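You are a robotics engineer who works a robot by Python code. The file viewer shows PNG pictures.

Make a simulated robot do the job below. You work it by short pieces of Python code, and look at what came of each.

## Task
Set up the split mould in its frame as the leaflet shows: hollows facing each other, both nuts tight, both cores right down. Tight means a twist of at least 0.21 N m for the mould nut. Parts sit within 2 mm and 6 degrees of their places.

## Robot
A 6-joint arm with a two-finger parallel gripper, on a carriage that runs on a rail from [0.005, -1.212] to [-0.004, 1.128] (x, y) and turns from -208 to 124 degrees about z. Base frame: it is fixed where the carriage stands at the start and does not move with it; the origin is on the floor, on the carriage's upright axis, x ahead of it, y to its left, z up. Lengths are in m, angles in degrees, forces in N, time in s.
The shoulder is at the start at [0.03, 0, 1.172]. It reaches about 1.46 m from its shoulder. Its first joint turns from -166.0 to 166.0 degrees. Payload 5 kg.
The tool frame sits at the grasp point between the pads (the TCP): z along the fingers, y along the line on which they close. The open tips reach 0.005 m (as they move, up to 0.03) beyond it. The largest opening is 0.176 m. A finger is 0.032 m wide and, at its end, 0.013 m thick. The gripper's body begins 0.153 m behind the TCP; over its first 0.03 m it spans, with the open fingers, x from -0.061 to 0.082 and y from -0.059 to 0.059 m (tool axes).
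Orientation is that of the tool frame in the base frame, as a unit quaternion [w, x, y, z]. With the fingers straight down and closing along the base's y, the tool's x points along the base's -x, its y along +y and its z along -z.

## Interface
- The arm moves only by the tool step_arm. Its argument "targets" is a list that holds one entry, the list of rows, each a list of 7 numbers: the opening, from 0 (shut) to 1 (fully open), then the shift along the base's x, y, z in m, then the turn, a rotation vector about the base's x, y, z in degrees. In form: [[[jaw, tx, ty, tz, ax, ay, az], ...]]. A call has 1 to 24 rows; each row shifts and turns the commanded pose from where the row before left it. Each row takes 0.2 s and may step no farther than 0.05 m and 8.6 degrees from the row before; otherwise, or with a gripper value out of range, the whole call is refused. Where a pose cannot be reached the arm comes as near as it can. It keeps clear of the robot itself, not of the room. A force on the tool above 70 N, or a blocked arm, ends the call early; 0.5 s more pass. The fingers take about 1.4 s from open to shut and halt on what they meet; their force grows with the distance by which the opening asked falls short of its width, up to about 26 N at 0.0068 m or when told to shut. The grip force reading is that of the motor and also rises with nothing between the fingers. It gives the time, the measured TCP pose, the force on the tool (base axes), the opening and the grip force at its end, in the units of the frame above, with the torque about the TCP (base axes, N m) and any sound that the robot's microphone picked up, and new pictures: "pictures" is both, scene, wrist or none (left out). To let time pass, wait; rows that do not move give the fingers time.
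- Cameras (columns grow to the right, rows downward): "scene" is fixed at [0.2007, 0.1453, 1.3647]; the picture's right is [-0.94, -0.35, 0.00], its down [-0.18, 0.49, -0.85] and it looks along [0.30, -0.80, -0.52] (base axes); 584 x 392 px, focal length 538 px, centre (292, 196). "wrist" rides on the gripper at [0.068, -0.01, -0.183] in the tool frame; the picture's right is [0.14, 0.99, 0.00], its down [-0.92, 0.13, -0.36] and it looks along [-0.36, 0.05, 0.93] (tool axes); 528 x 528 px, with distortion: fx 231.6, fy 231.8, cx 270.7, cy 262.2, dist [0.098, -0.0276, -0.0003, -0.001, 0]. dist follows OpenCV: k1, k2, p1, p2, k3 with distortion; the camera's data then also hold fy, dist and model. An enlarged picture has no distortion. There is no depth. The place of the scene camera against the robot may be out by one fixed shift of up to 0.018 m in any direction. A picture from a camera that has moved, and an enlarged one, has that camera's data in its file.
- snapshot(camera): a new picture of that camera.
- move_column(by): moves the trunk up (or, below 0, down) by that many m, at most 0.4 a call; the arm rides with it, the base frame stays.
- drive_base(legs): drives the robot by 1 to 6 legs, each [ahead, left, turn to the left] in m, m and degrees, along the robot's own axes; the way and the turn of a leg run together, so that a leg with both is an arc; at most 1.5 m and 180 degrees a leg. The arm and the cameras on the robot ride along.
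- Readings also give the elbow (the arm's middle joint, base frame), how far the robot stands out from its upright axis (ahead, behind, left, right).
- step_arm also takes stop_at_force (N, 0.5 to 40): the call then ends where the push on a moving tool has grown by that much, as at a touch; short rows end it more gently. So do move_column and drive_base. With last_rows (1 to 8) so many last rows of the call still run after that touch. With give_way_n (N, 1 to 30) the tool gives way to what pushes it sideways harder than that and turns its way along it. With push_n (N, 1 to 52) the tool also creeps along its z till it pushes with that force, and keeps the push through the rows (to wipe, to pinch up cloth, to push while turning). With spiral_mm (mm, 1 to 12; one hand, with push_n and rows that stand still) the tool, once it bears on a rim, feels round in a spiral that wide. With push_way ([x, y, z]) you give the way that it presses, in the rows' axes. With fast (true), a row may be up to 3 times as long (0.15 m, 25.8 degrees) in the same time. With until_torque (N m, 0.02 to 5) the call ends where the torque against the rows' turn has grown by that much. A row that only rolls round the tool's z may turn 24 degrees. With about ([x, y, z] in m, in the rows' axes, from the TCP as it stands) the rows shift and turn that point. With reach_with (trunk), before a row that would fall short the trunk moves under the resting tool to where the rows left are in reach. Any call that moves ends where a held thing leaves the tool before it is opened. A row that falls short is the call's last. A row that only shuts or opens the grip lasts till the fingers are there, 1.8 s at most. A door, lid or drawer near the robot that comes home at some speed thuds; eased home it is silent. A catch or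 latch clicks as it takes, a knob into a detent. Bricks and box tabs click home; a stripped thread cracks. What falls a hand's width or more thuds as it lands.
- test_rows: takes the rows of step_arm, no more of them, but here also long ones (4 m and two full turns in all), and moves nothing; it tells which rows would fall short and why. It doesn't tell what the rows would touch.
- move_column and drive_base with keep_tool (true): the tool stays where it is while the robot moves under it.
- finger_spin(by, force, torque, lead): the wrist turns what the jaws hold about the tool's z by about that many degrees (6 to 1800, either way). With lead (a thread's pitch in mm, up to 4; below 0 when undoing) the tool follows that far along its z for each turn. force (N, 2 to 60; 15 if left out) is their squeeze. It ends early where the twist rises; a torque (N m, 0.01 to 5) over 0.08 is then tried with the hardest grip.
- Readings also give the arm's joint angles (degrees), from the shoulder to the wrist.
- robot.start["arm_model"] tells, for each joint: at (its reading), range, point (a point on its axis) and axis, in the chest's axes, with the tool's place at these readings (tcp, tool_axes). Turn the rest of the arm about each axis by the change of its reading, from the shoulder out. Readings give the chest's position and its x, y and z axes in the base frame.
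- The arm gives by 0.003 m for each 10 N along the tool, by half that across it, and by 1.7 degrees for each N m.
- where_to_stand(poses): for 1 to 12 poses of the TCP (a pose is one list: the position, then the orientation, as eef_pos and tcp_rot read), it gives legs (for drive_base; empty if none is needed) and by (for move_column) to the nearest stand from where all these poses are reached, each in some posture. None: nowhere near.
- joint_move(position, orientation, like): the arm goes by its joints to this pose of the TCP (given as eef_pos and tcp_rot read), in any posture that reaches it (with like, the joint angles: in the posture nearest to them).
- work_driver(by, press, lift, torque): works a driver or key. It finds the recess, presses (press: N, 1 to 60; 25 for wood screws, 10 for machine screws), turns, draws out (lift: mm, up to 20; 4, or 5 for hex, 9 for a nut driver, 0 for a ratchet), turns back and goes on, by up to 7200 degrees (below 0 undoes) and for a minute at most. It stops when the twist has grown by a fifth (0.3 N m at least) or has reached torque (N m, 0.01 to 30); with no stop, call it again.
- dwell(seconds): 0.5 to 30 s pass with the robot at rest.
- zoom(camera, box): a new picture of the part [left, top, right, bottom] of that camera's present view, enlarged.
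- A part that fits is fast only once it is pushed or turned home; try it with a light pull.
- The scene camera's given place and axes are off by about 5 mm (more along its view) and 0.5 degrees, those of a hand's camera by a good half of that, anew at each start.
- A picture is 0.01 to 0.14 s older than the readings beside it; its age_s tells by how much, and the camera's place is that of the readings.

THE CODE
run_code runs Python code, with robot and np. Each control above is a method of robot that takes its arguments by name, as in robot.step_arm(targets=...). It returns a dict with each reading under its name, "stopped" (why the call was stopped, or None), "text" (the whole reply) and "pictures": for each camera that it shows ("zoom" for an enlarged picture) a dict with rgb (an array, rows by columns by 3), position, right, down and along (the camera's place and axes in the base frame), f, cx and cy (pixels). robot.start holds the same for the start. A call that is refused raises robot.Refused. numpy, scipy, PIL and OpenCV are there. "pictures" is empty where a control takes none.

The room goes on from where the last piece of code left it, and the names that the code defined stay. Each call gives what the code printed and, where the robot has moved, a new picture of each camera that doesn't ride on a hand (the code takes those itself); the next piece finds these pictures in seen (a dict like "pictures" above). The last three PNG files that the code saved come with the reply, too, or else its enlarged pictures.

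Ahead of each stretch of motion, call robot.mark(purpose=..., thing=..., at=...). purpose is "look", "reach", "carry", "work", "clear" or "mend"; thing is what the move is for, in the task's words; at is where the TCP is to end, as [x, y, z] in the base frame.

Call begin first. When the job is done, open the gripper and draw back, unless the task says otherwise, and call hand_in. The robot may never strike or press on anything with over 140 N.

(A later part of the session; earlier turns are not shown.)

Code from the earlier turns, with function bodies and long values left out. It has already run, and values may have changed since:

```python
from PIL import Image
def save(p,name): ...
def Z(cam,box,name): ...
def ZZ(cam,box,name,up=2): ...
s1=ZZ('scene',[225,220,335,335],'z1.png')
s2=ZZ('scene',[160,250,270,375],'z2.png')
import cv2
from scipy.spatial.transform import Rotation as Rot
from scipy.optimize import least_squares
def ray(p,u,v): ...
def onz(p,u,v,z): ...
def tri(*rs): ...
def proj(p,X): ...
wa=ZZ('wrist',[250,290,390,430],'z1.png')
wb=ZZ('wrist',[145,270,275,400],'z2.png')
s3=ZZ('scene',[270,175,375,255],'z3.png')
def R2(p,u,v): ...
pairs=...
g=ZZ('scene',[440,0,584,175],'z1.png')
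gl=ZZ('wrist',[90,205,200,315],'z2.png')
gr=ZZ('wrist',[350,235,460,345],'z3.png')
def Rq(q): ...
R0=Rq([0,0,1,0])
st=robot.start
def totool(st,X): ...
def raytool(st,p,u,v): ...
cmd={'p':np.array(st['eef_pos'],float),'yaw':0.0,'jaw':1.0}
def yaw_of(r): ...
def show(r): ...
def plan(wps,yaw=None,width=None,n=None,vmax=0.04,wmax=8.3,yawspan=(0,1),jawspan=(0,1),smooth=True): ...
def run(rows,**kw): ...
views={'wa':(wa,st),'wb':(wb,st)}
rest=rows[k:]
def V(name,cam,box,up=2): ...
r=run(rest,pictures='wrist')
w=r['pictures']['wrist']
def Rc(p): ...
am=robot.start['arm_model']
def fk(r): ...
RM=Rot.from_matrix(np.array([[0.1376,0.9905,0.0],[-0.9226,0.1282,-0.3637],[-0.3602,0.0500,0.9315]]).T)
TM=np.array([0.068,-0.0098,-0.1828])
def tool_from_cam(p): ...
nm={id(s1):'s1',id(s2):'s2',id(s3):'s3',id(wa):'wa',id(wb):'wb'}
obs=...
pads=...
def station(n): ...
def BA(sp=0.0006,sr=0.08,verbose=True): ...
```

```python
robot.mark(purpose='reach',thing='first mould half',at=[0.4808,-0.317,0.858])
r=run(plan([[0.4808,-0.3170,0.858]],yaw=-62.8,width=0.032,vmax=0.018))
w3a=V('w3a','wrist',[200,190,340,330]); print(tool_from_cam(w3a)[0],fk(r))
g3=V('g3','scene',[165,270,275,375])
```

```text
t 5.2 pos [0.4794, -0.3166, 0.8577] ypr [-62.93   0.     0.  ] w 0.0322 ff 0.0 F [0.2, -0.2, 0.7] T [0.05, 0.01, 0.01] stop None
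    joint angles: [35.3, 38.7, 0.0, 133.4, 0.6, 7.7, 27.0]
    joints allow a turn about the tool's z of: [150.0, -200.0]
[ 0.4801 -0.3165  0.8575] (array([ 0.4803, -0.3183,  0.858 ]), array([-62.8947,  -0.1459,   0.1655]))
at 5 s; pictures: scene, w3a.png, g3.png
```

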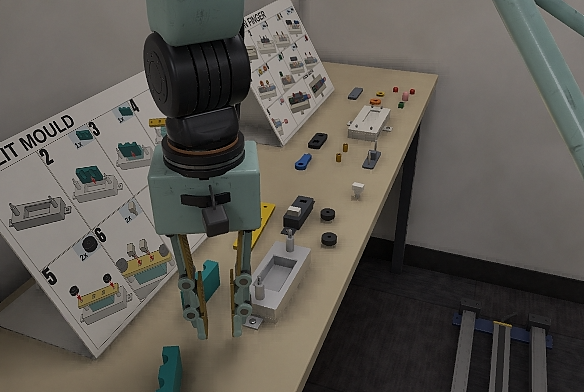

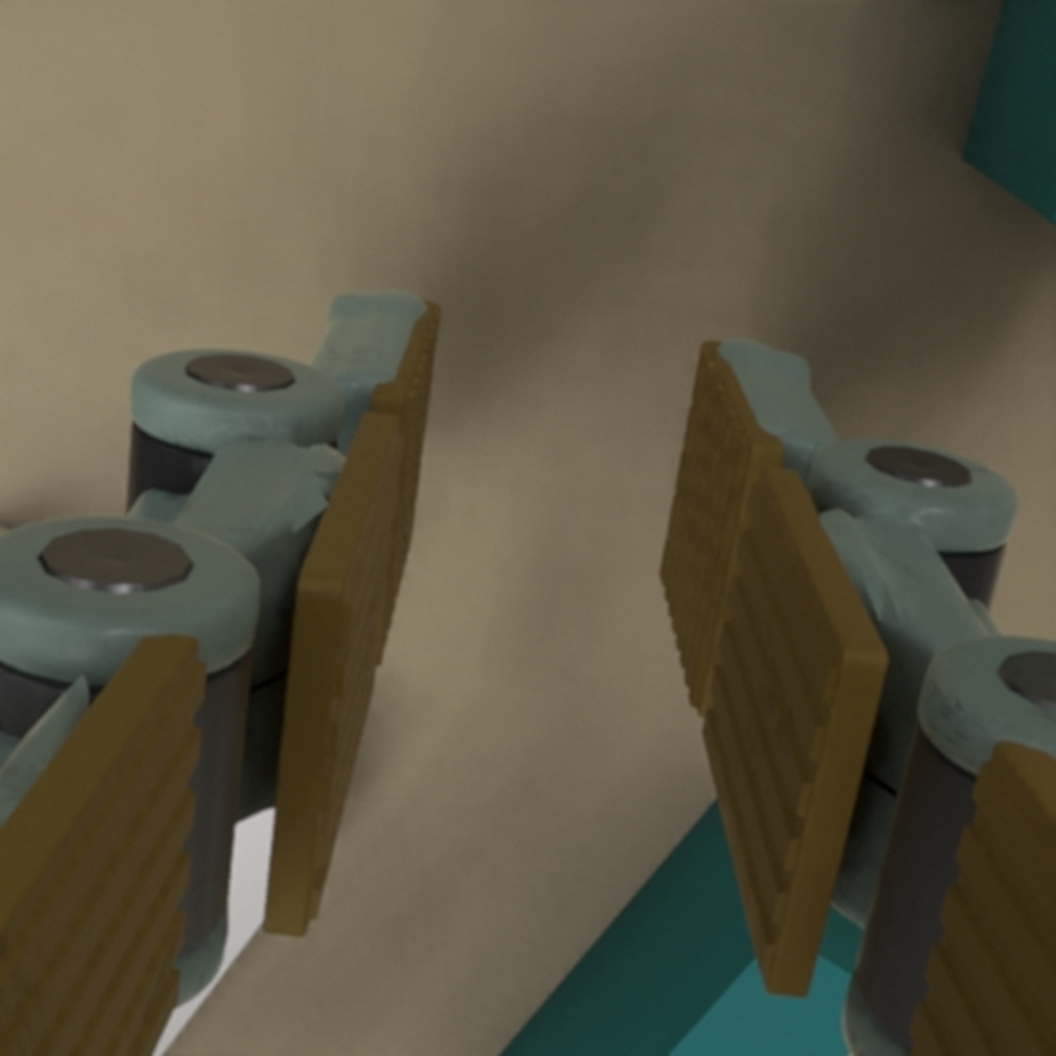

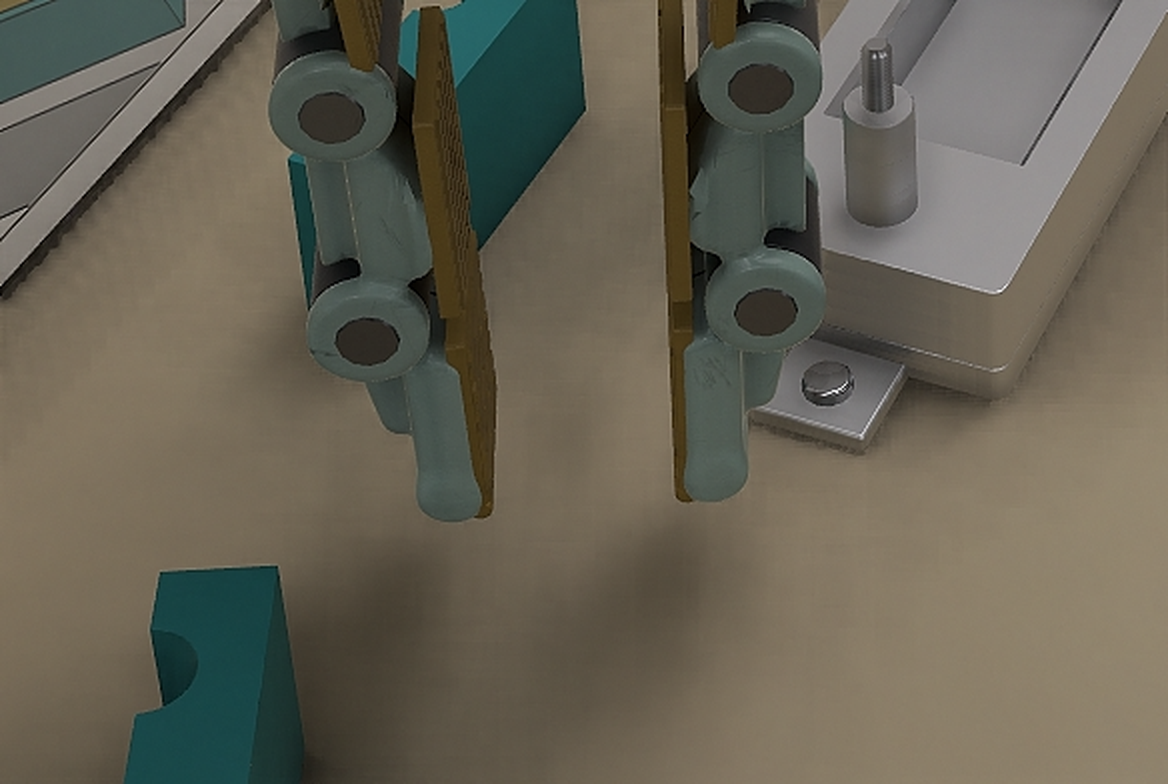

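```python
print(r['text'])
w=robot.snapshot(camera='wrist')['pictures']['wrist']
Image.fromarray(w['rgb']).resize((1056,1056),Image.LANCZOS).save('w0.png')
w3b=V('w3b','wrist',[290,90,440,240])
```

```text
t: 5.2
eef_pos: [0.4794, -0.3166, 0.8577]
tcp_rot: [0.0, 0.522, 0.853, 0.0]
wrist_force: [0.2, -0.2, 0.7]
wrist_torque: [0.05, 0.01, 0.01]
gripper_width: 0.0322
finger_force: 0.0
joint angles: [35.3, 38.7, 0.0, 133.4, 0.6, 7.7, 27.0]
elbow: [0.3893, -0.2533, 1.65]
joints allow a turn about the tool's z of: [150.0, -200.0]
trunk travel left (down, up): [-0.139, 0.211]
robot x, y, heading: [0.0018, 0.001, -0.1]
stands out: [0.55, 0.247, 1.359, 1.442]
chest position: [-0.0003, 0.0001, 1.1719]
chest axes: [[1.0, 0.0, 0.0001], [0.0, 1.0, 0.0001], [-0.0001, -0.0001, 1.0]]
at 5 s; pictures: w0.png, w3b.png
```

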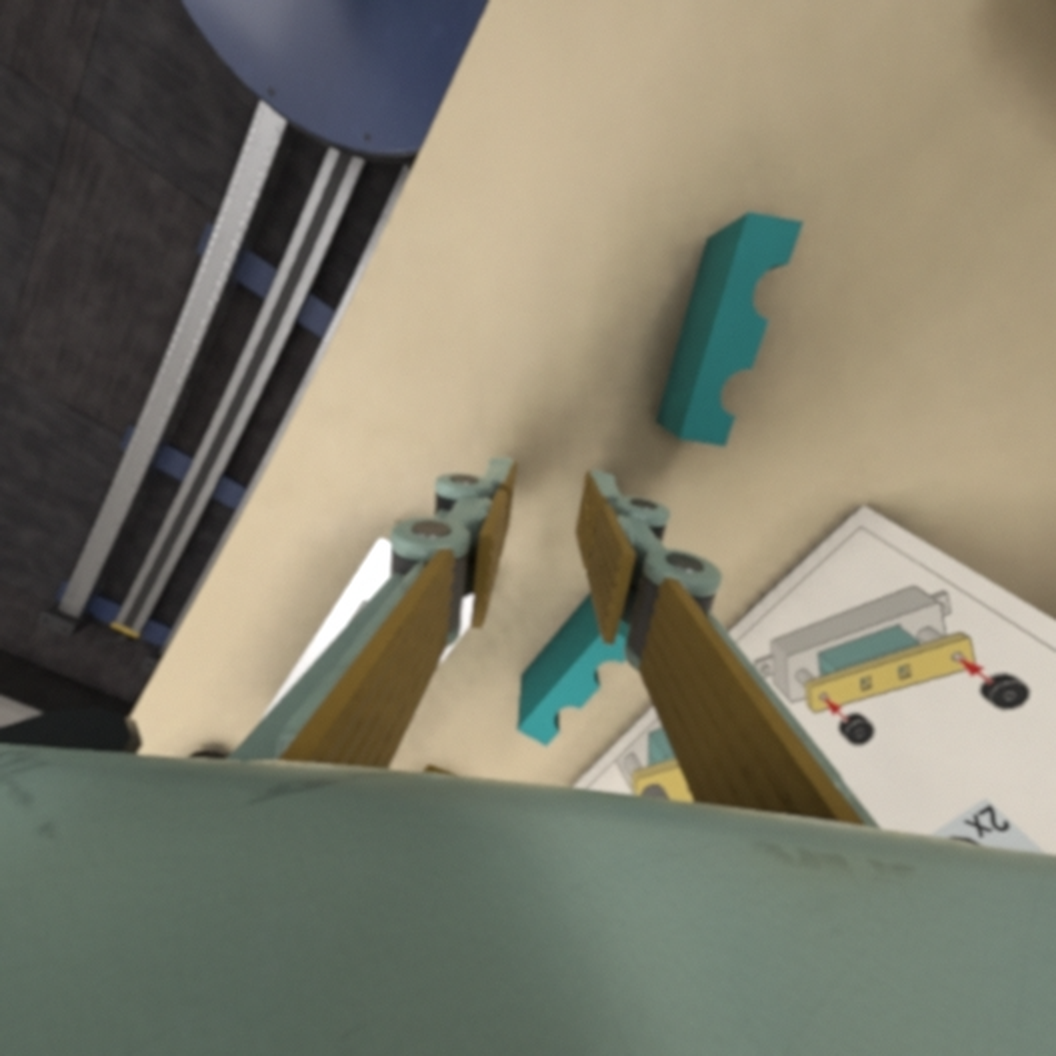

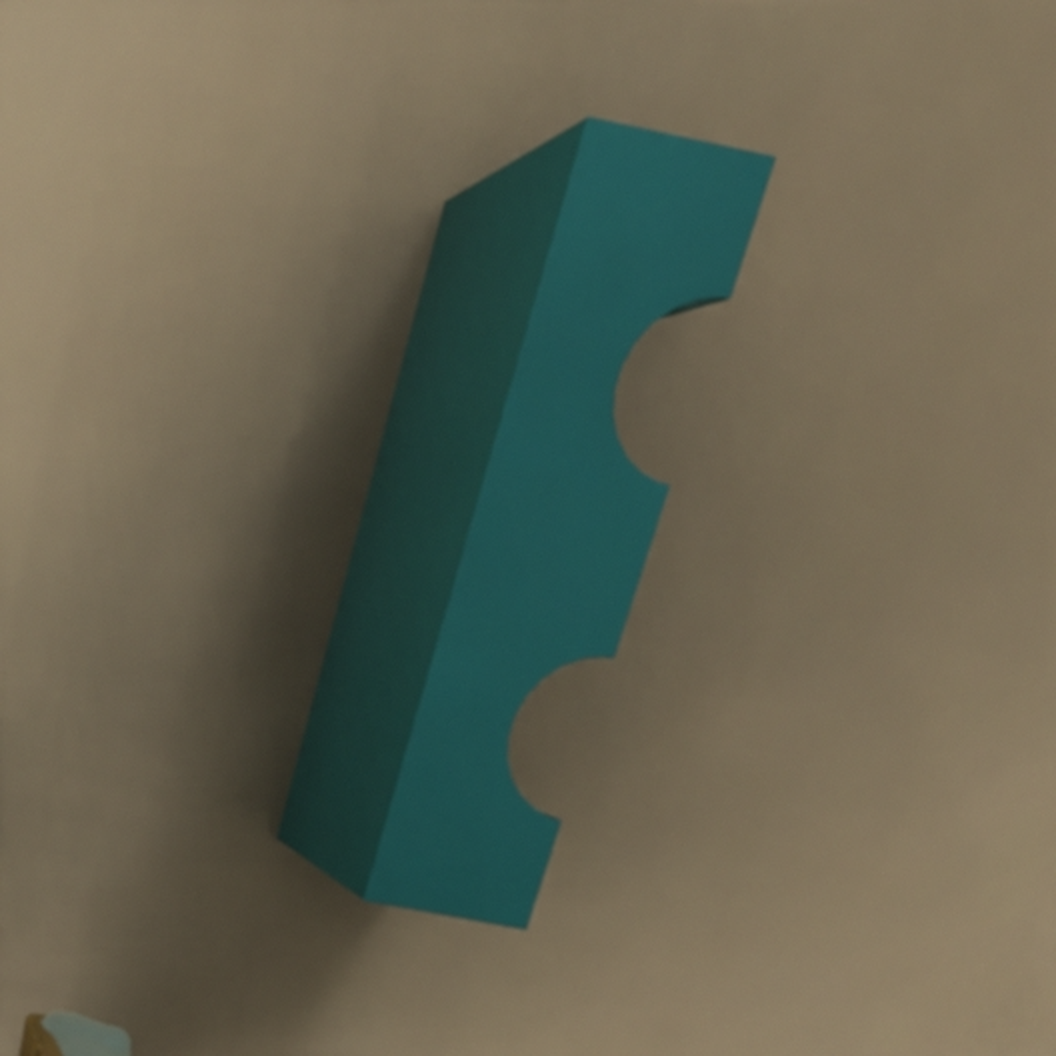

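```python
obs+=[('B2 top -x-y','w3b',364,899),('B2 top +x-y','w3b',527,930),('B2 top -x-y','g3',278,566),('B2 top +x-y','g3',160,573),('B2 bot -x-y','w3b',277,835),('B2 bot -x-y','g3',305,750),
('B2 n1','w3b',562,820),('B2 n1','g3',150,630),('B2 n2','w3b',614,658),('B2 n2','g3',135,715)]
pads+=[('w3a',-1,1,441,304),('w3a',1,1,702,342),('w3a',1,-1,660,574),('g3',1,1,493,517),('g3',-1,1,676,501)]
w3c=V('w3c','wrist',[240,285,340,385])
B=BA(verbose=False)
def cray(n,u,v):
    p=views[n][0];o,M=B['C'][n]; d=M@np.array([(u/2-p['cx'])/p['f'],(v/2-p['cy'])/p['f'],1]); return o,d/np.linalg.norm(d)
def cz(n,u,v,z):
    o,d=cray(n,u,v); return o+d*(z-o[2])/d[2]
def cproj(n,X):
    p=views[n][0];o,M=B['C'][n]; c=(np.atleast_2d(X)-o)@M; return 2*np.stack([p['cx']+p['f']*c[:,0]/c[:,2],p['cy']+p['f']*c[:,1]/c[:,2]],1)
for k,v in B['X'].items():
    if k[:2] in('B2','st'):print(k,v)
c=np.array([cz('w3b',u,v,0.845) for u,v in ((364,899),(527,930),(776,157),(588,117))]);print(c,c.mean(0))
d=c[2]+c[3]-c[0]-c[1];print(np.degrees(np.arctan2(-d[0],d[1])),np.linalg.norm(d)/2,np.linalg.norm(c[1]-c[0]))
```

```text
cost 61.75330491230444 rms 0.6259787332120391 mount [ 0.8339 -1.9647  0.1781] [ 0.1702 -0.2102 -0.267 ] scene [-5.8549  2.2519 -6.3331] [-0.4397 -0.3849  0.6583]
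0.0 [ 0.157  -0.5639  1.0775] [0.34 0.94 0.38] [ 0.04 -0.03  0.01] w 0.176 tip 0.0049
2.1 [ 0.3655 -0.4132  1.0248] [-0.48 -0.9  -0.65] [-0.09  0.08  0.07] w 0.135 tip 0.0193
3.8 [ 0.4769 -0.3188  0.9253] [-0.55  0.41 -0.08] [ 0.   -0.01  0.02] w 0.0547 tip 0.0298
5.2 [ 0.48   -0.3167  0.858 ] [-0.02 -0.23  0.52] [-0.06  0.04 -0.06] w 0.0322 tip 0.0285
  big ('core1 -x-y', 'wb', 588, 655) [ 1.1 -3.1]
B2 bot -x-y [ 0.5071 -0.259   0.8001]
B2 n1 [ 0.5196 -0.2394  0.8448]
B2 n2 [ 0.5122 -0.2232  0.8443]
B2 top +x-y [ 0.5252 -0.2509  0.8447]
B2 top -x-y [ 0.5071 -0.2592  0.8451]
stud far tip [ 0.457  -0.5222  0.8677]
stud near(+y) tip [ 0.4567 -0.3985  0.8669]
[[ 0.5071 -0.2592  0.845 ]
 [ 0.525  -0.2509  0.845 ]
 [ 0.4913 -0.1796  0.845 ]
 [ 0.4736 -0.188   0.845 ]] [ 0.4993 -0.2194  0.845 ]
25.268398301974866 0.07879748083423735 0.019682729447605855
at 5 s; pictures: w3c.png
```

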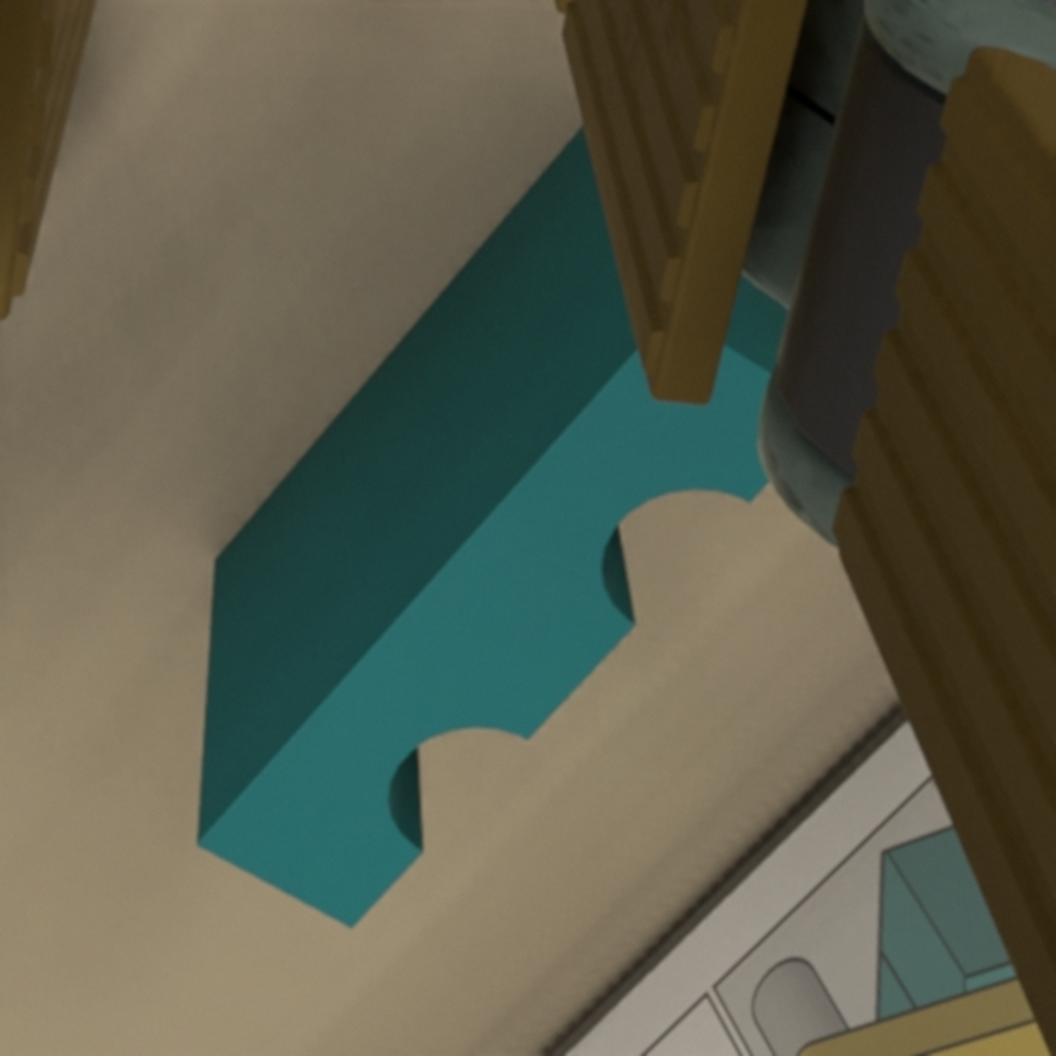

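```python
obs+=[('A bot -x-y','w3c',216,559),('A top -x-y','w3c',197,845),('A top +x-y','w3c',353,928)]
robot.mark(purpose='mend',thing='first mould half',at=[0.4993,-0.2194,0.858])
rows=plan([[0.481,-0.315,0.905],[0.4993,-0.2194,0.915],[0.4993,-0.2194,0.89]],yaw=-64.7,width=0.042,vmax=0.028)
print(robot.test_rows(targets=[rows])['text'])
r=run(rows)
w4a=V('w4a','wrist',[205,170,345,310]); print(tool_from_cam(w4a)[0],fk(r))
```

```text
every row is in reach
t 7.1 pos [0.4984, -0.2192, 0.8908] ypr [-64.52  -0.25   0.03] w 0.0402 ff 0.0 F [-0.8, 0.1, 0.6] T [-0.02, -0.06, 0.0] stop None
    joint angles: [25.0, 34.4, 0.0, 137.3, -0.5, 8.3, 39.9]
    joints allow a turn about the tool's z of: [130.0, -210.0]
[ 0.4989 -0.2192  0.8916] (array([ 0.4976, -0.2185,  0.8905]), array([-64.4052,  -0.0512,  -0.053 ]))
at 7 s; pictures: scene, w4a.png
```

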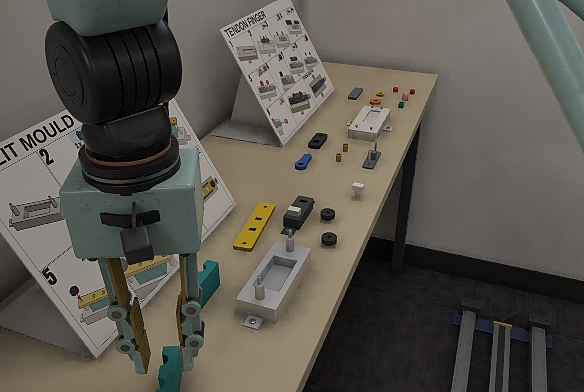

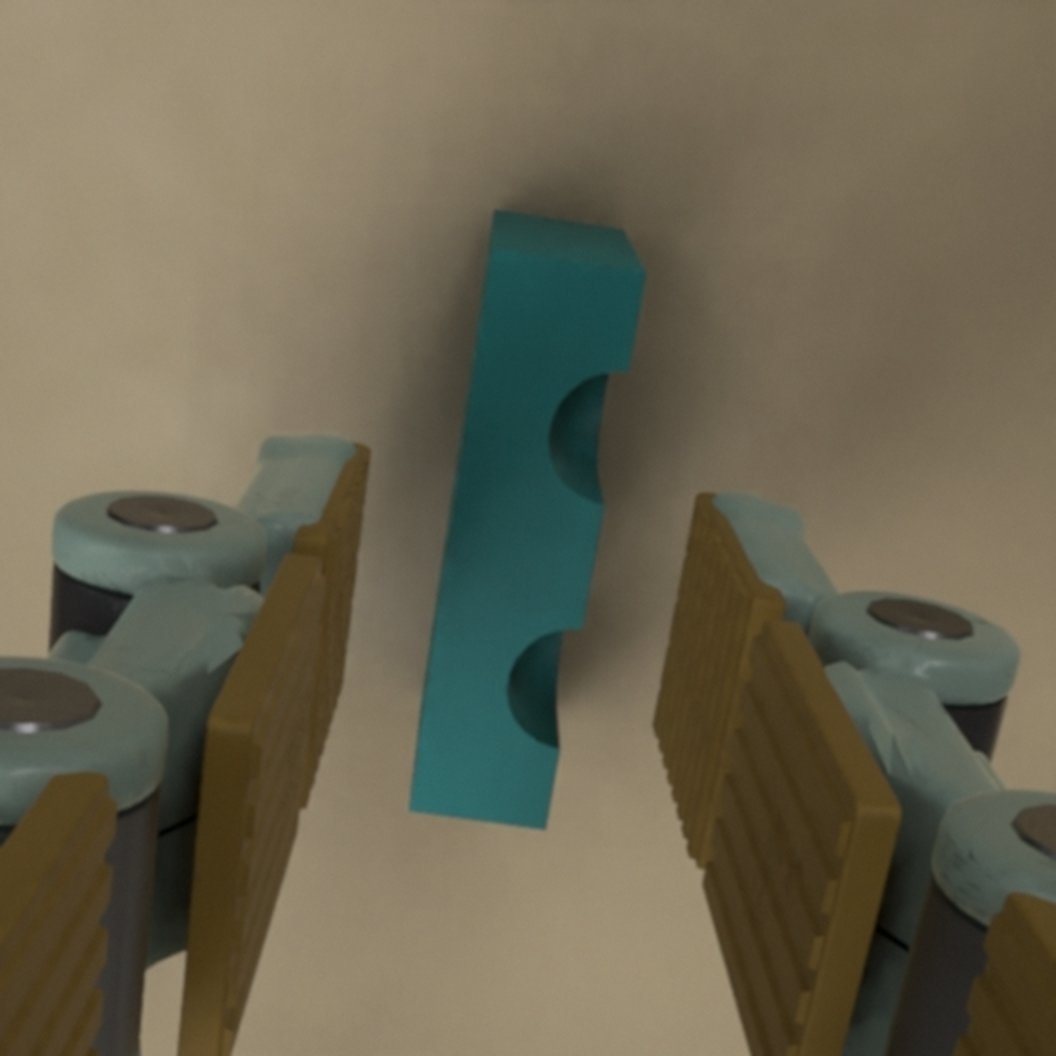

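```python
obs+=[('B2 top -x-y','w4a',410,811),('B2 top +x-y','w4a',547,829),('B2 top +x+y','w4a',646,272),('B2 top +x+y','w3b',776,157),('B2 bot -x+y','w4a',495,210),('B2 bot -x+y','w3b',444,203),('B2 n1','w4a',560,748),('B2 n2','w4a',583,629)]
pads+=[('w4a',-1,1,371,446),('w4a',1,1,696,493),('w4a',1,-1,653,724)]
B=BA(verbose=False)
c=np.array([cz('w4a',u,v,0.845) for u,v in ((410,811),(547,829),(646,272),(490,250))]);cm=c.mean(0)
d=c[2]+c[3]-c[0]-c[1];yb=np.degrees(np.arctan2(-d[0],d[1]));print(cm,yb)
assert np.linalg.norm(cm[:2]-[0.4993,-0.2194])<0.003
robot.mark(purpose='reach',thing='first mould half',at=[cm[0],cm[1],0.858])
rows=plan([[cm[0]+0.0005,cm[1],0.858]],yaw=yb-90,width=0.030,vmax=0.014)+[[0,0,0,0,0,0,0]]
r=run(rows)
w5a=V('w5a','wrist',[205,185,345,325]); print(tool_from_cam(w5a)[0],fk(r))
```

```text
cost 75.53546839077188 rms 0.6230414334071248 mount [ 0.5549 -2.7205  0.3274] [-0.0065 -0.12   -0.3019] scene [-5.7916  0.6338 -3.5634] [-0.1836 -0.3031  0.6972]
0.0 [ 0.1571 -0.5639  1.0774] [0.41 0.9  0.35] [ 0.06 -0.03 -0.02] w 0.176 tip 0.0051
2.1 [ 0.3654 -0.4132  1.0247] [-0.55 -0.84 -0.8 ] [-0.07  0.12  0.06] w 0.135 tip 0.0196
3.8 [ 0.4766 -0.3184  0.9253] [-0.8   0.83 -0.06] [0.02 0.   0.02] w 0.0547 tip 0.03
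5.2 [ 0.4803 -0.3172  0.8584] [ 0.24 -0.73  0.95] [-0.12  0.   -0.01] w 0.0322 tip 0.0298
7.1 [ 0.4986 -0.2191  0.891 ] [-0.33  0.12 -0.6 ] [-0.07 -0.06 -0.1 ] w 0.0402 tip 0.0301
  big ('stud far tip', 's1', 653, 64) [0.9 2.2]
  big ('core1 -x-y', 'wb', 588, 655) [ 1.1 -3.2]
[ 0.4995 -0.2192  0.845 ] 25.376653802596667
t 8.5 pos [0.4991, -0.2197, 0.8575] ypr [-64.58  -0.06  -0.1 ] w 0.02 ff 25.5 F [0.6, 0.5, 0.3] T [0.01, 0.02, 0.03] stop None
    joint angles: [25.1, 37.9, 0.0, 137.3, -0.4, 4.8, 39.9]
    joints allow a turn about the tool's z of: [140.0, -220.0]
[ 0.4985 -0.2178  0.8583] (array([ 0.4996, -0.22  ,  0.8589]), array([-64.6014,  -0.0265,  -0.0231]))
at 9 s; pictures: scene, w5a.png
```

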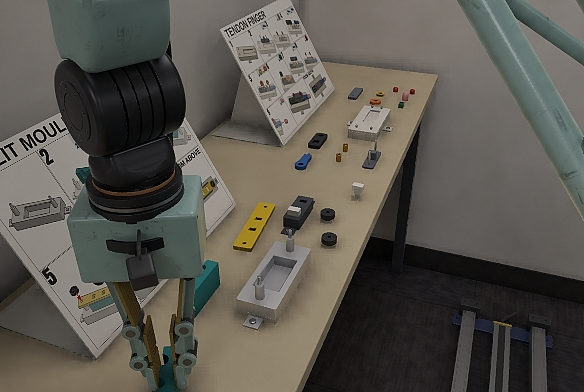

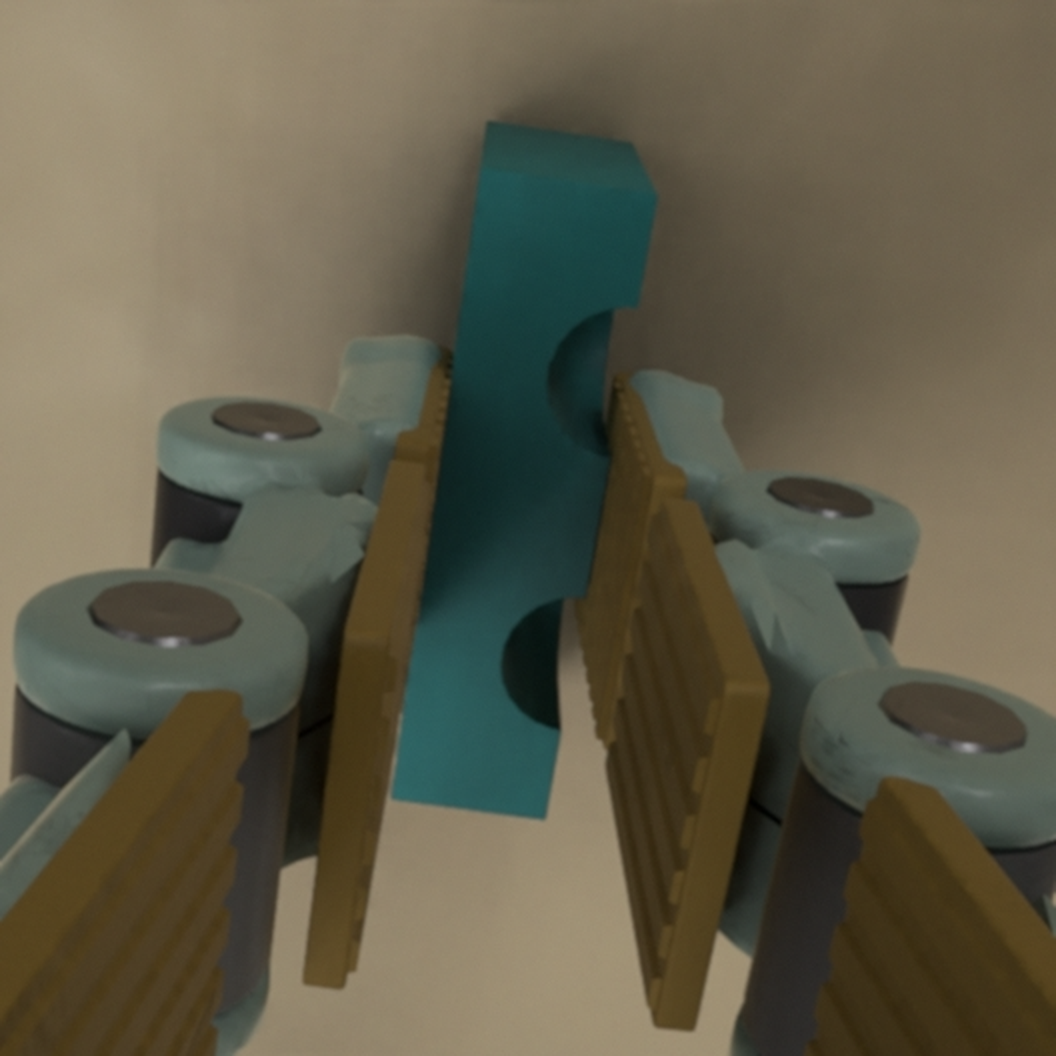

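```python
robot.mark(purpose='carry',thing='first mould half',at=[0.4675,-0.4602,0.866])
rows=plan([[0.4993,-0.225,0.97],[0.4635,-0.4602,0.985],[0.4635,-0.4602,0.905]],yaw=90.3,yawspan=(0.06,0.86),wmax=8.5)
pp=cmd['p']+np.cumsum(np.array(rows)[:,1:4],0); print(np.c_[pp,cmd['yaw']+np.cumsum(np.array(rows)[:,6])])
print(robot.test_rows(targets=[rows])['text'])
r=run(rows)
w6a=V('w6a','wrist',[195,150,365,320]); print(tool_from_cam(w6a)[0],fk(r))
w6b=V('w6b','wrist',[235,165,335,265])
g6=V('g6','scene',[225,220,335,335])
```

```text
[[  0.5     -0.2197   0.8672 -64.6233]
 [  0.4999  -0.2202   0.8784 -59.4031]
 [  0.4998  -0.2209   0.8914 -50.9834]
 [  0.4997  -0.2218   0.9059 -42.5636]
 [  0.4992  -0.2251   0.9215 -34.1439]
 [  0.4983  -0.2315   0.9372 -25.7241]
 [  0.4965  -0.2431   0.9509 -17.3044]
 [  0.4941  -0.259    0.9607  -8.8846]
 [  0.4913  -0.2773   0.9674  -0.4649]
 [  0.4884  -0.2967   0.972    7.9549]
 [  0.4853  -0.3167   0.9751  16.3746]
 [  0.4823  -0.3368   0.9771  24.7944]
 [  0.4792  -0.357    0.9784  33.2141]
 [  0.4762  -0.3769   0.9787  41.6339]
 [  0.4732  -0.3964   0.9782  50.0536]
 [  0.4704  -0.4151   0.9763  58.4734]
 [  0.4677  -0.4326   0.9726  66.8931]
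 [  0.4654  -0.4478   0.9652  75.3129]
 [  0.464   -0.457    0.9526  83.7326]
 [  0.4635  -0.4602   0.9384  90.3   ]
 [  0.4635  -0.4602   0.9255  90.3   ]
 [  0.4635  -0.4602   0.9143  90.3   ]
 [  0.4635  -0.4602   0.905   90.3   ]]
every row is in reach
t 13.5 pos [0.4632, -0.4601, 0.903] ypr [90.24 -0.08 -0.08] w 0.02 ff 25.5 F [-0.9, 0.3, -1.2] T [-0.01, -0.06, -0.02] stop None
    joint angles: [46.8, 37.1, 0.0, 122.8, 0.4, 20.1, -137.4]
    joints allow a turn about the tool's z of: [310.0, -30.0]
[ 0.464  -0.4616  0.9033] (array([ 0.4628, -0.4597,  0.9036]), array([90.2244, -0.0884, -0.1038]))
at 13 s; pictures: scene, w6a.png, w6b.png, g6.png
```

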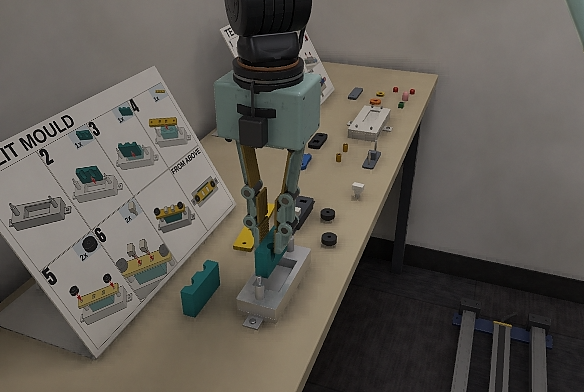

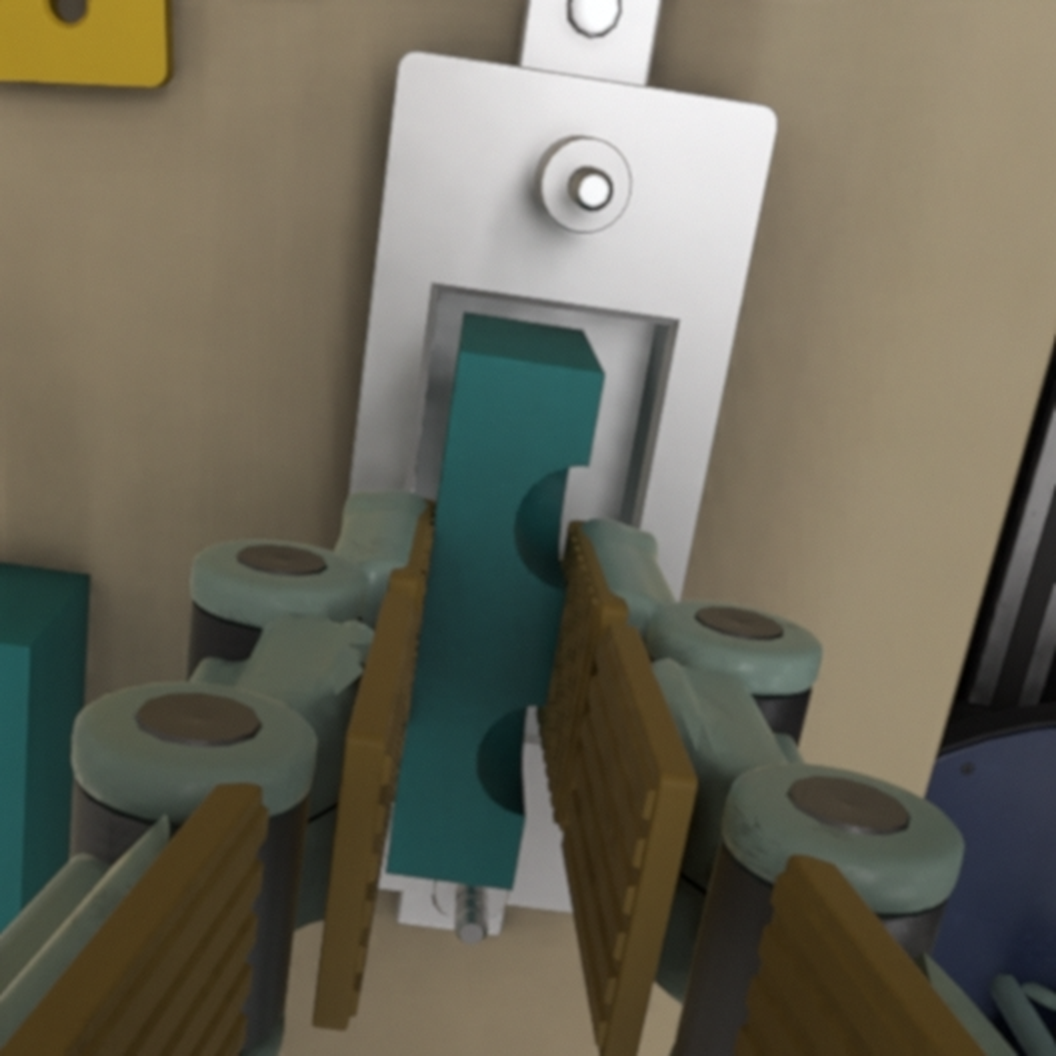

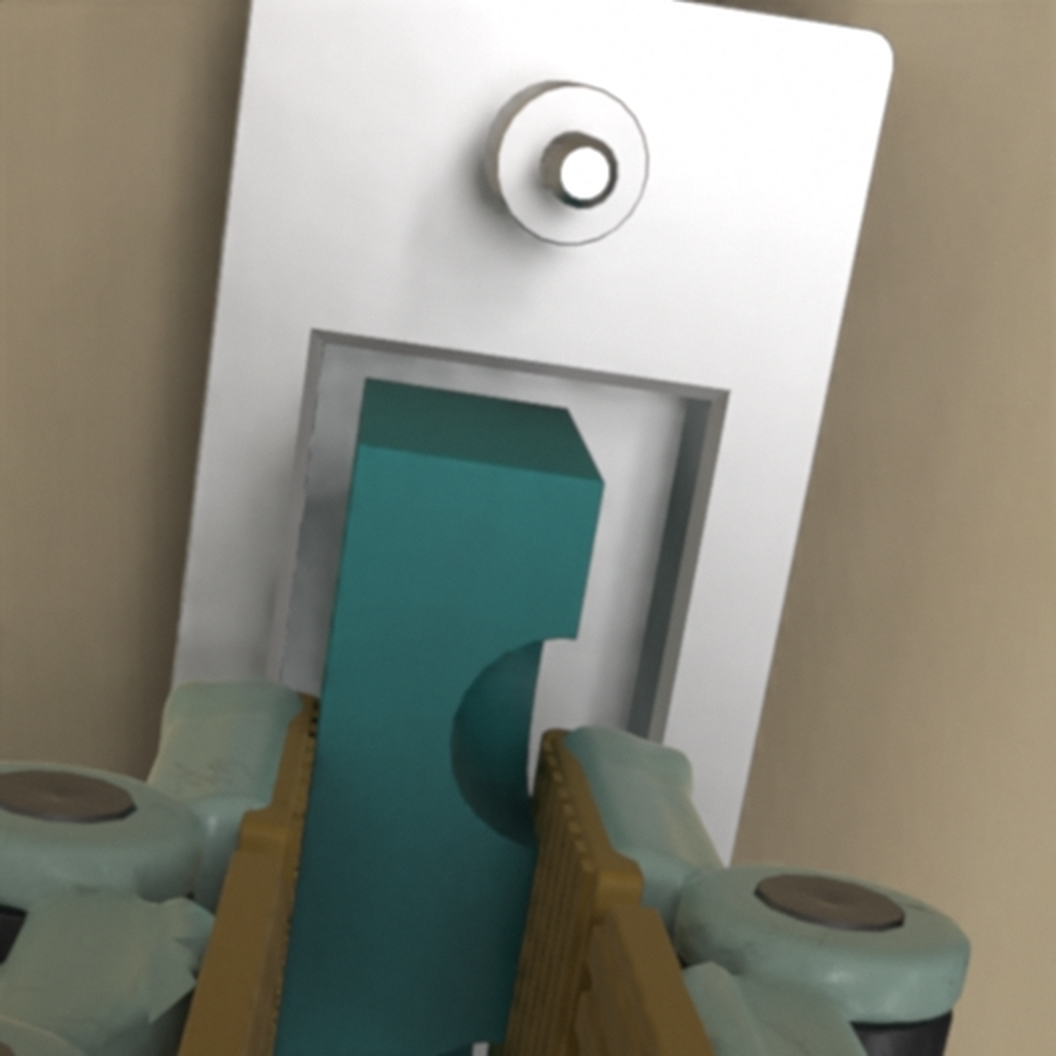

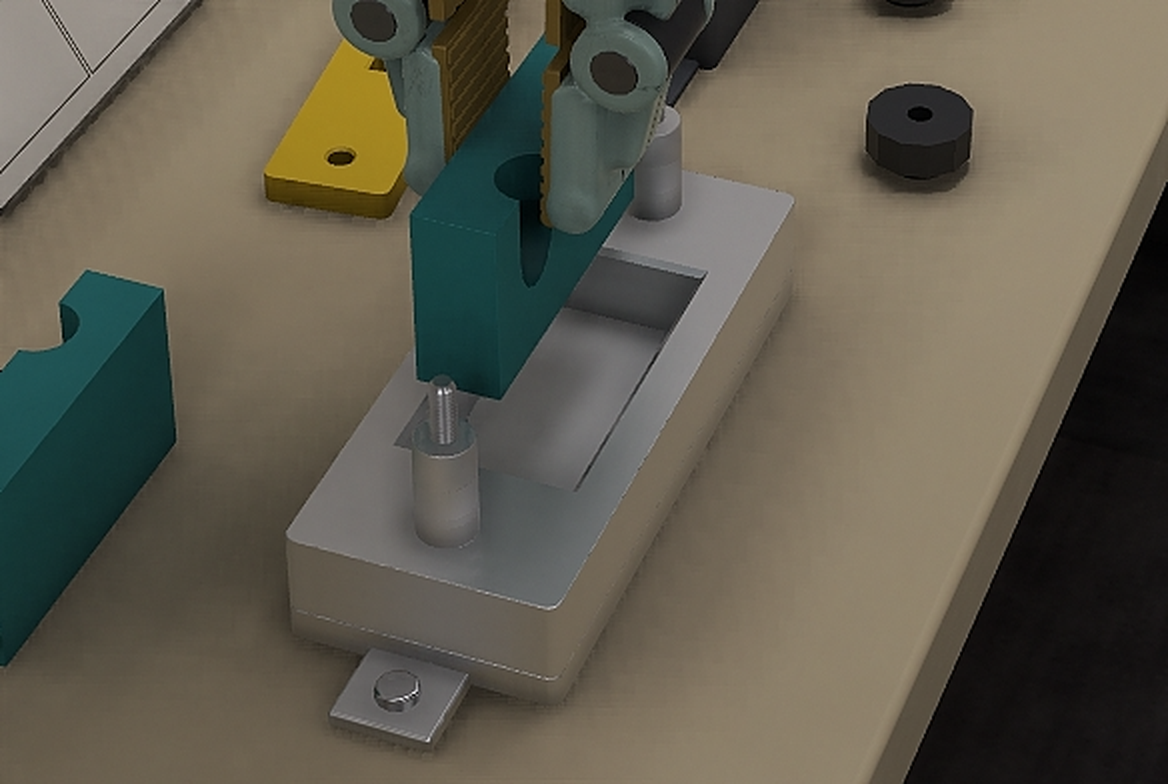

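```python
import inspect
obs+=[('stud far tip','w6b',584,173),('pocket +x-y','w6b',311,328),('pocket -x-y','w6b',730,390),('stud near(+y) tip','w6a',470,931),('A bot -x-y','w6a',90,575),('A top -x-y','w6a',29,647),
('post far top','w6b',572,164),('post far top','w1a',210,783),('post far top','s1',652,119),('post near top','s1',445,438),('post near top','w1a',832,486),('post near top','wa',583,532),('post far top','wa',164,485)]
# weight the tool pose by all three independent readings
_tfc=tool_from_cam
def BA(sp=0.0006,sr=0.1,verbose=True,skip=()):
    names=sorted({o[0] for o in obs}); names=[k for k in names if len({(views[o[1]][0]['cam'],station(o[1]) if views[o[1]][0]['cam']=='wrist' else 0) for o in obs if o[0]==k})>1]
    ob=[o for o in obs if o[0] in names]; idx=[names.index(o[0]) for o in ob]
    X0=np.array([tri(*[R2(views[o[1]][0],o[2],o[3]) for o in ob if o[0]==k])[0] for k in names])
    sts={}
    for n,(p,r) in views.items():
        if p['cam']=='wrist' and station(n) not in sts:
            a,Ra=_tfc(p); b=np.array(r['eef_pos']); c,e=fk(r)
            Rs=Rot.concatenate([Ra,Rq(r['tcp_rot']),Rot.from_euler('ZYX',e,degrees=True)*R0]).mean()
            sts[station(n)]=((a+b+c)/3,Rs.as_matrix(),r)
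    sk=sorted(sts); ns=len(sk)
    def ex(w): return cv2.Rodrigues(np.asarray(w,float))[0]
    RMm=RM.as_matrix(); RS=Rc(s1).as_matrix(); PS=np.array(s1['position'])
    stn={n:station(n) for n in views}
    def cams(x):
        dm=x[:6];ds=x[6:12];D=x[12:12+7*ns].reshape(ns,7)
        T={t:(sts[t][0]+D[i,:3],ex(D[i,3:6])@sts[t][1],D[i,6]) for i,t in enumerate(sk)}
        Rm=ex(dm[3:])@RMm; CW={t:(tp+tr@(TM+dm[:3]),tr@Rm) for t,(tp,tr,_) in T.items()}; CS=(PS+ds[:3],ex(ds[3:])@RS)
        return T,{n:(CW[stn[n]] if p['cam']=='wrist' else CS) for n,(p,r) in views.items()},D
    def res(x,det=False):
        T,C,D=cams(x); X=x[12+7*ns:].reshape(-1,3); out=[]
        def pr(n,Y,u,v,s):
            c=(Y-C[n][0])@C[n][1];p=views[n][0]; return [(2*(p['cx']+p['f']*c[0]/c[2])-u)/s,(2*(p['cy']+p['f']*c[1]/c[2])-v)/s]
        for (k,n,u,v),i in zip(ob,idx): out+=pr(n,X[i],u,v,1.2)
        for n,sy,sx,u,v in pads:
            tp,tr,tz=T[stn[n]]; out+=pr(n,tp+tr@[sx*0.016,sy*views[n][1]['gripper_width']/2,tz],u,v,3)
        if det: return np.array(out).reshape(-1,2)
        return np.r_[out,x[:3]/0.003,x[3:6]/np.radians(.3),x[6:9]/0.012,x[9:12]/np.radians(.5),(D[:,:3]/(sp/1.6)).ravel(),(D[:,3:6]/np.radians(sr/1.6)).ravel(),(D[:,6]-0.029)/0.05]
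    x0=np.r_[np.zeros(12+7*ns),X0.ravel()]
    s=least_squares(res,x0,x_scale=1e-3,loss='soft_l1',f_scale=2,max_nfev=25)
    T,C,D=cams(s.x); X=dict(zip(names,s.x[12+7*ns:].reshape(-1,3)))
    e=res(s.x,True)
    print('cost',round(s.cost,1),'rms',np.sqrt((e**2).mean()).round(2),'mount',(s.x[:3]*1e3).round(2),np.degrees(s.x[3:6]).round(2),'scene',(s.x[6:9]*1e3).round(2),np.degrees(s.x[9:12]).round(2))
    for i,t in list(enumerate(sk))[-(99 if verbose else 2):]: print(t,T[t][0],(D[i,:3]*1e3).round(2),np.degrees(D[i,3:6]).round(2),'w',sts[t][2]['gripper_width'],'tip',round(D[i,6],4))
    for o,ee in zip(ob+pads,e):
        if np.abs(ee).max()>2.5: print('  big',o,ee.round(1))
    if verbose:
        for k in names: print(k,X[k])
    return dict(T=T,C=C,X=X,dm=s.x[:6],ds=s.x[6:12])
B=BA()
def fitbody(pts,x0,tiltsig=2.0):
    # pts: (local xyz, view, u, v); x0: x,y,z,yaw
    def res(x):
        Rr=Rot.from_euler('ZYX',[x[3],0,0],degrees=True); Rr=Rot.from_rotvec(np.radians([x[4],x[5],0]))*Rr
        return np.r_[np.concatenate([cproj(n,x[:3]+Rr.apply(l))[0]-[u,v] for l,n,u,v in pts]),x[4:]/tiltsig]
    s=least_squares(res,np.r_[x0,0,0],x_scale=[1e-3]*3+[1]*3); print('fit',s.x,'res',s.fun[:-2].round(1)); return s.x
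L,W,H=0.0395,0.01,0.044
hb=fitbody([((W,-L,0),'w6b',365,378),((-W,-L,0),'w6b',567,408),((-W,-L,H),'w6b',604,482),((W,-L,H),'w6b',358,444),((W,L,H),'w6a',387,873),((-W,L,H),'w6a',513,890),((-W,L,0),'g6',501,400),((W,L,0),'g6',417,379),((W,L,H),'g6',411,214),((-W,L,H),'g6',495,234)],[0.4635,-0.46,0.846,0])
```

```text
cost 72.0 rms 0.66 mount [ 0.62 -1.88  0.01] [ 0.2  -0.13 -0.27] scene [-4.38  2.65 -4.72] [-0.39 -0.16  0.66]
0.0 [ 0.157  -0.5641  1.0772] [-0.01  0.18  0.14] [ 0.12  0.   -0.02] w 0.176 tip 0.0048
2.1 [ 0.3656 -0.4133  1.0243] [-0.23 -0.26 -0.75] [-0.05  0.14  0.09] w 0.135 tip 0.0194
3.8 [ 0.4768 -0.3187  0.9249] [ 0.25  0.35 -0.3 ] [ 0.01 -0.   -0.05] w 0.0547 tip 0.03
5.2 [ 0.48   -0.3175  0.8581] [ 0.09 -0.32  0.39] [-0.03 -0.03  0.05] w 0.0322 tip 0.0298
7.1 [ 0.4984 -0.2189  0.8908] [ 0.12  0.04 -0.18] [ 0.01 -0.01 -0.02] w 0.0402 tip 0.0298
8.5 [ 0.4991 -0.2192  0.8582] [ 0.  0. -0.] [ 0. -0. -0.] w 0.02 tip 0.029
13.5 [ 0.4631 -0.4605  0.904 ] [-0.22  0.01  0.69] [ 0.03 -0.03  0.  ] w 0.02 tip 0.029
  big ('stud near(+y) tip', 's1', 441, 379) [0.8 3.4]
  big ('stud far tip', 's1', 653, 64) [-0.3  3.2]
  big ('stud far tip', 'wa', 164, 521) [0.3 2.5]
  big ('core1 -x-y', 'wb', 588, 655) [ 1.1 -3.1]
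A bot -x+y [ 0.5415 -0.3515  0.7987]
A bot -x-y [ 0.5413 -0.431   0.799 ]
A top +x+y [ 0.5607 -0.3513  0.8434]
A top +x-y [ 0.561  -0.4309  0.8435]
A top -x+y [ 0.5412 -0.3518  0.8429]
A top -x-y [ 0.5412 -0.4312  0.8433]
B bot -x+y [ 0.4537 -0.2857  0.7986]
B top +x+y [ 0.4712 -0.2768  0.843 ]
B top +x-y [ 0.5077 -0.3478  0.8431]
B top -x+y [ 0.4534 -0.2861  0.8428]
B top -x-y [ 0.4899 -0.3569  0.8429]
B2 bot -x+y [ 0.474  -0.1876  0.7963]
B2 bot -x-y [ 0.5077 -0.2597  0.7978]
B2 n1 [ 0.5202 -0.2398  0.843 ]
B2 n2 [ 0.5127 -0.2235  0.8426]
B2 top +x+y [ 0.4919 -0.179   0.8419]
B2 top +x-y [ 0.5259 -0.2515  0.8428]
B2 top -x-y [ 0.5077 -0.2599  0.8432]
bar hole +y [ 0.549  -0.5378  0.806 ]
bar hole -y [ 0.5621 -0.6611  0.8064]
core1 +x+y [ 0.5037 -0.6283  0.8319]
core1 +x-y [ 0.5036 -0.6416  0.8325]
core1 -x+y [ 0.4816 -0.6276  0.8334]
core1 -x-y [ 0.4821 -0.6414  0.8335]
core2 +x+y [ 0.4188 -0.7638  0.8292]
core2 +x-y [ 0.4173 -0.7772  0.8294]
core2 -x+y [ 0.3968 -0.7612  0.8294]
core2 -x-y [ 0.3958 -0.775   0.8295]
holder screw [ 0.4934 -0.6063  0.8037]
nut1 hole [ 0.4134 -0.5994  0.8137]
nut2 hole [ 0.4402 -0.6751  0.8136]
pocket +x+y [ 0.4788 -0.4188  0.8261]
pocket +x-y [ 0.4792 -0.502   0.8262]
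pocket -x+y [ 0.4351 -0.4189  0.8264]
pocket -x-y [ 0.4355 -0.5022  0.826 ]
post far top [ 0.4573 -0.5224  0.8514]
post near top [ 0.4567 -0.3984  0.8511]
screw near [ 0.4565 -0.3704  0.8049]
stud far tip [ 0.4572 -0.5223  0.8665]
stud near(+y) tip [ 0.4568 -0.3987  0.8655]
tab +x [ 0.4679 -0.3606  0.8023]
tab -x [ 0.4448 -0.3611  0.8026]
fit [ 0.4633 -0.4606  0.8451  0.0009  0.2517 -0.0138] res [-2.1  0.5  1.5  1.8  1.4  0.  -1.3  0.5 -2.5 -2.   0.7 -1.7  0.6 -1.8
  0.7 -1.9 -0.   1.   2.2  1.4]
at 13 s; pictures: none, as the robot has not moved
```

```python
robot.mark(purpose='carry',thing='first mould half',at=[0.4673,-0.4602,0.866])
rows=plan([[0.4637,-0.4602,0.880],[0.4667,-0.4602,0.872],[0.4667,-0.4602,0.862]],yaw=90.45,vmax=0.005)
r=run(rows,stop_at_force=5)
w7=V('w7','wrist',[225,155,345,275]); print(tool_from_cam(w7)[0],fk(r))
g7=V('g7','scene',[225,220,335,335])
```

```text
t 16.2 pos [0.4657, -0.4607, 0.8667] ypr [90.24  0.08 -0.24] w 0.02 ff 24.9 F [-0.5, 0.7, 0.3] T [0.02, -0.02, -0.01] stop stopped in row 11: the force on the tool changed by as much as was asked; the commanded pose now lies on the row's line, as far along as the tool got
    joint angles: [46.6, 40.4, 0.0, 122.9, 0.5, 16.6, -137.3]
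    joints allow a turn about the tool's z of: [310.0, -30.0]
    stopped in row 11: the force on the tool changed by as much as was asked; the commanded pose now lies on the row's line, as far along as the tool got
[ 0.4662 -0.4619  0.8677] (array([ 0.4662, -0.46  ,  0.8668]), array([90.221 , -0.0195, -0.1759]))
at 16 s; pictures: scene, w7.png, g7.png
```

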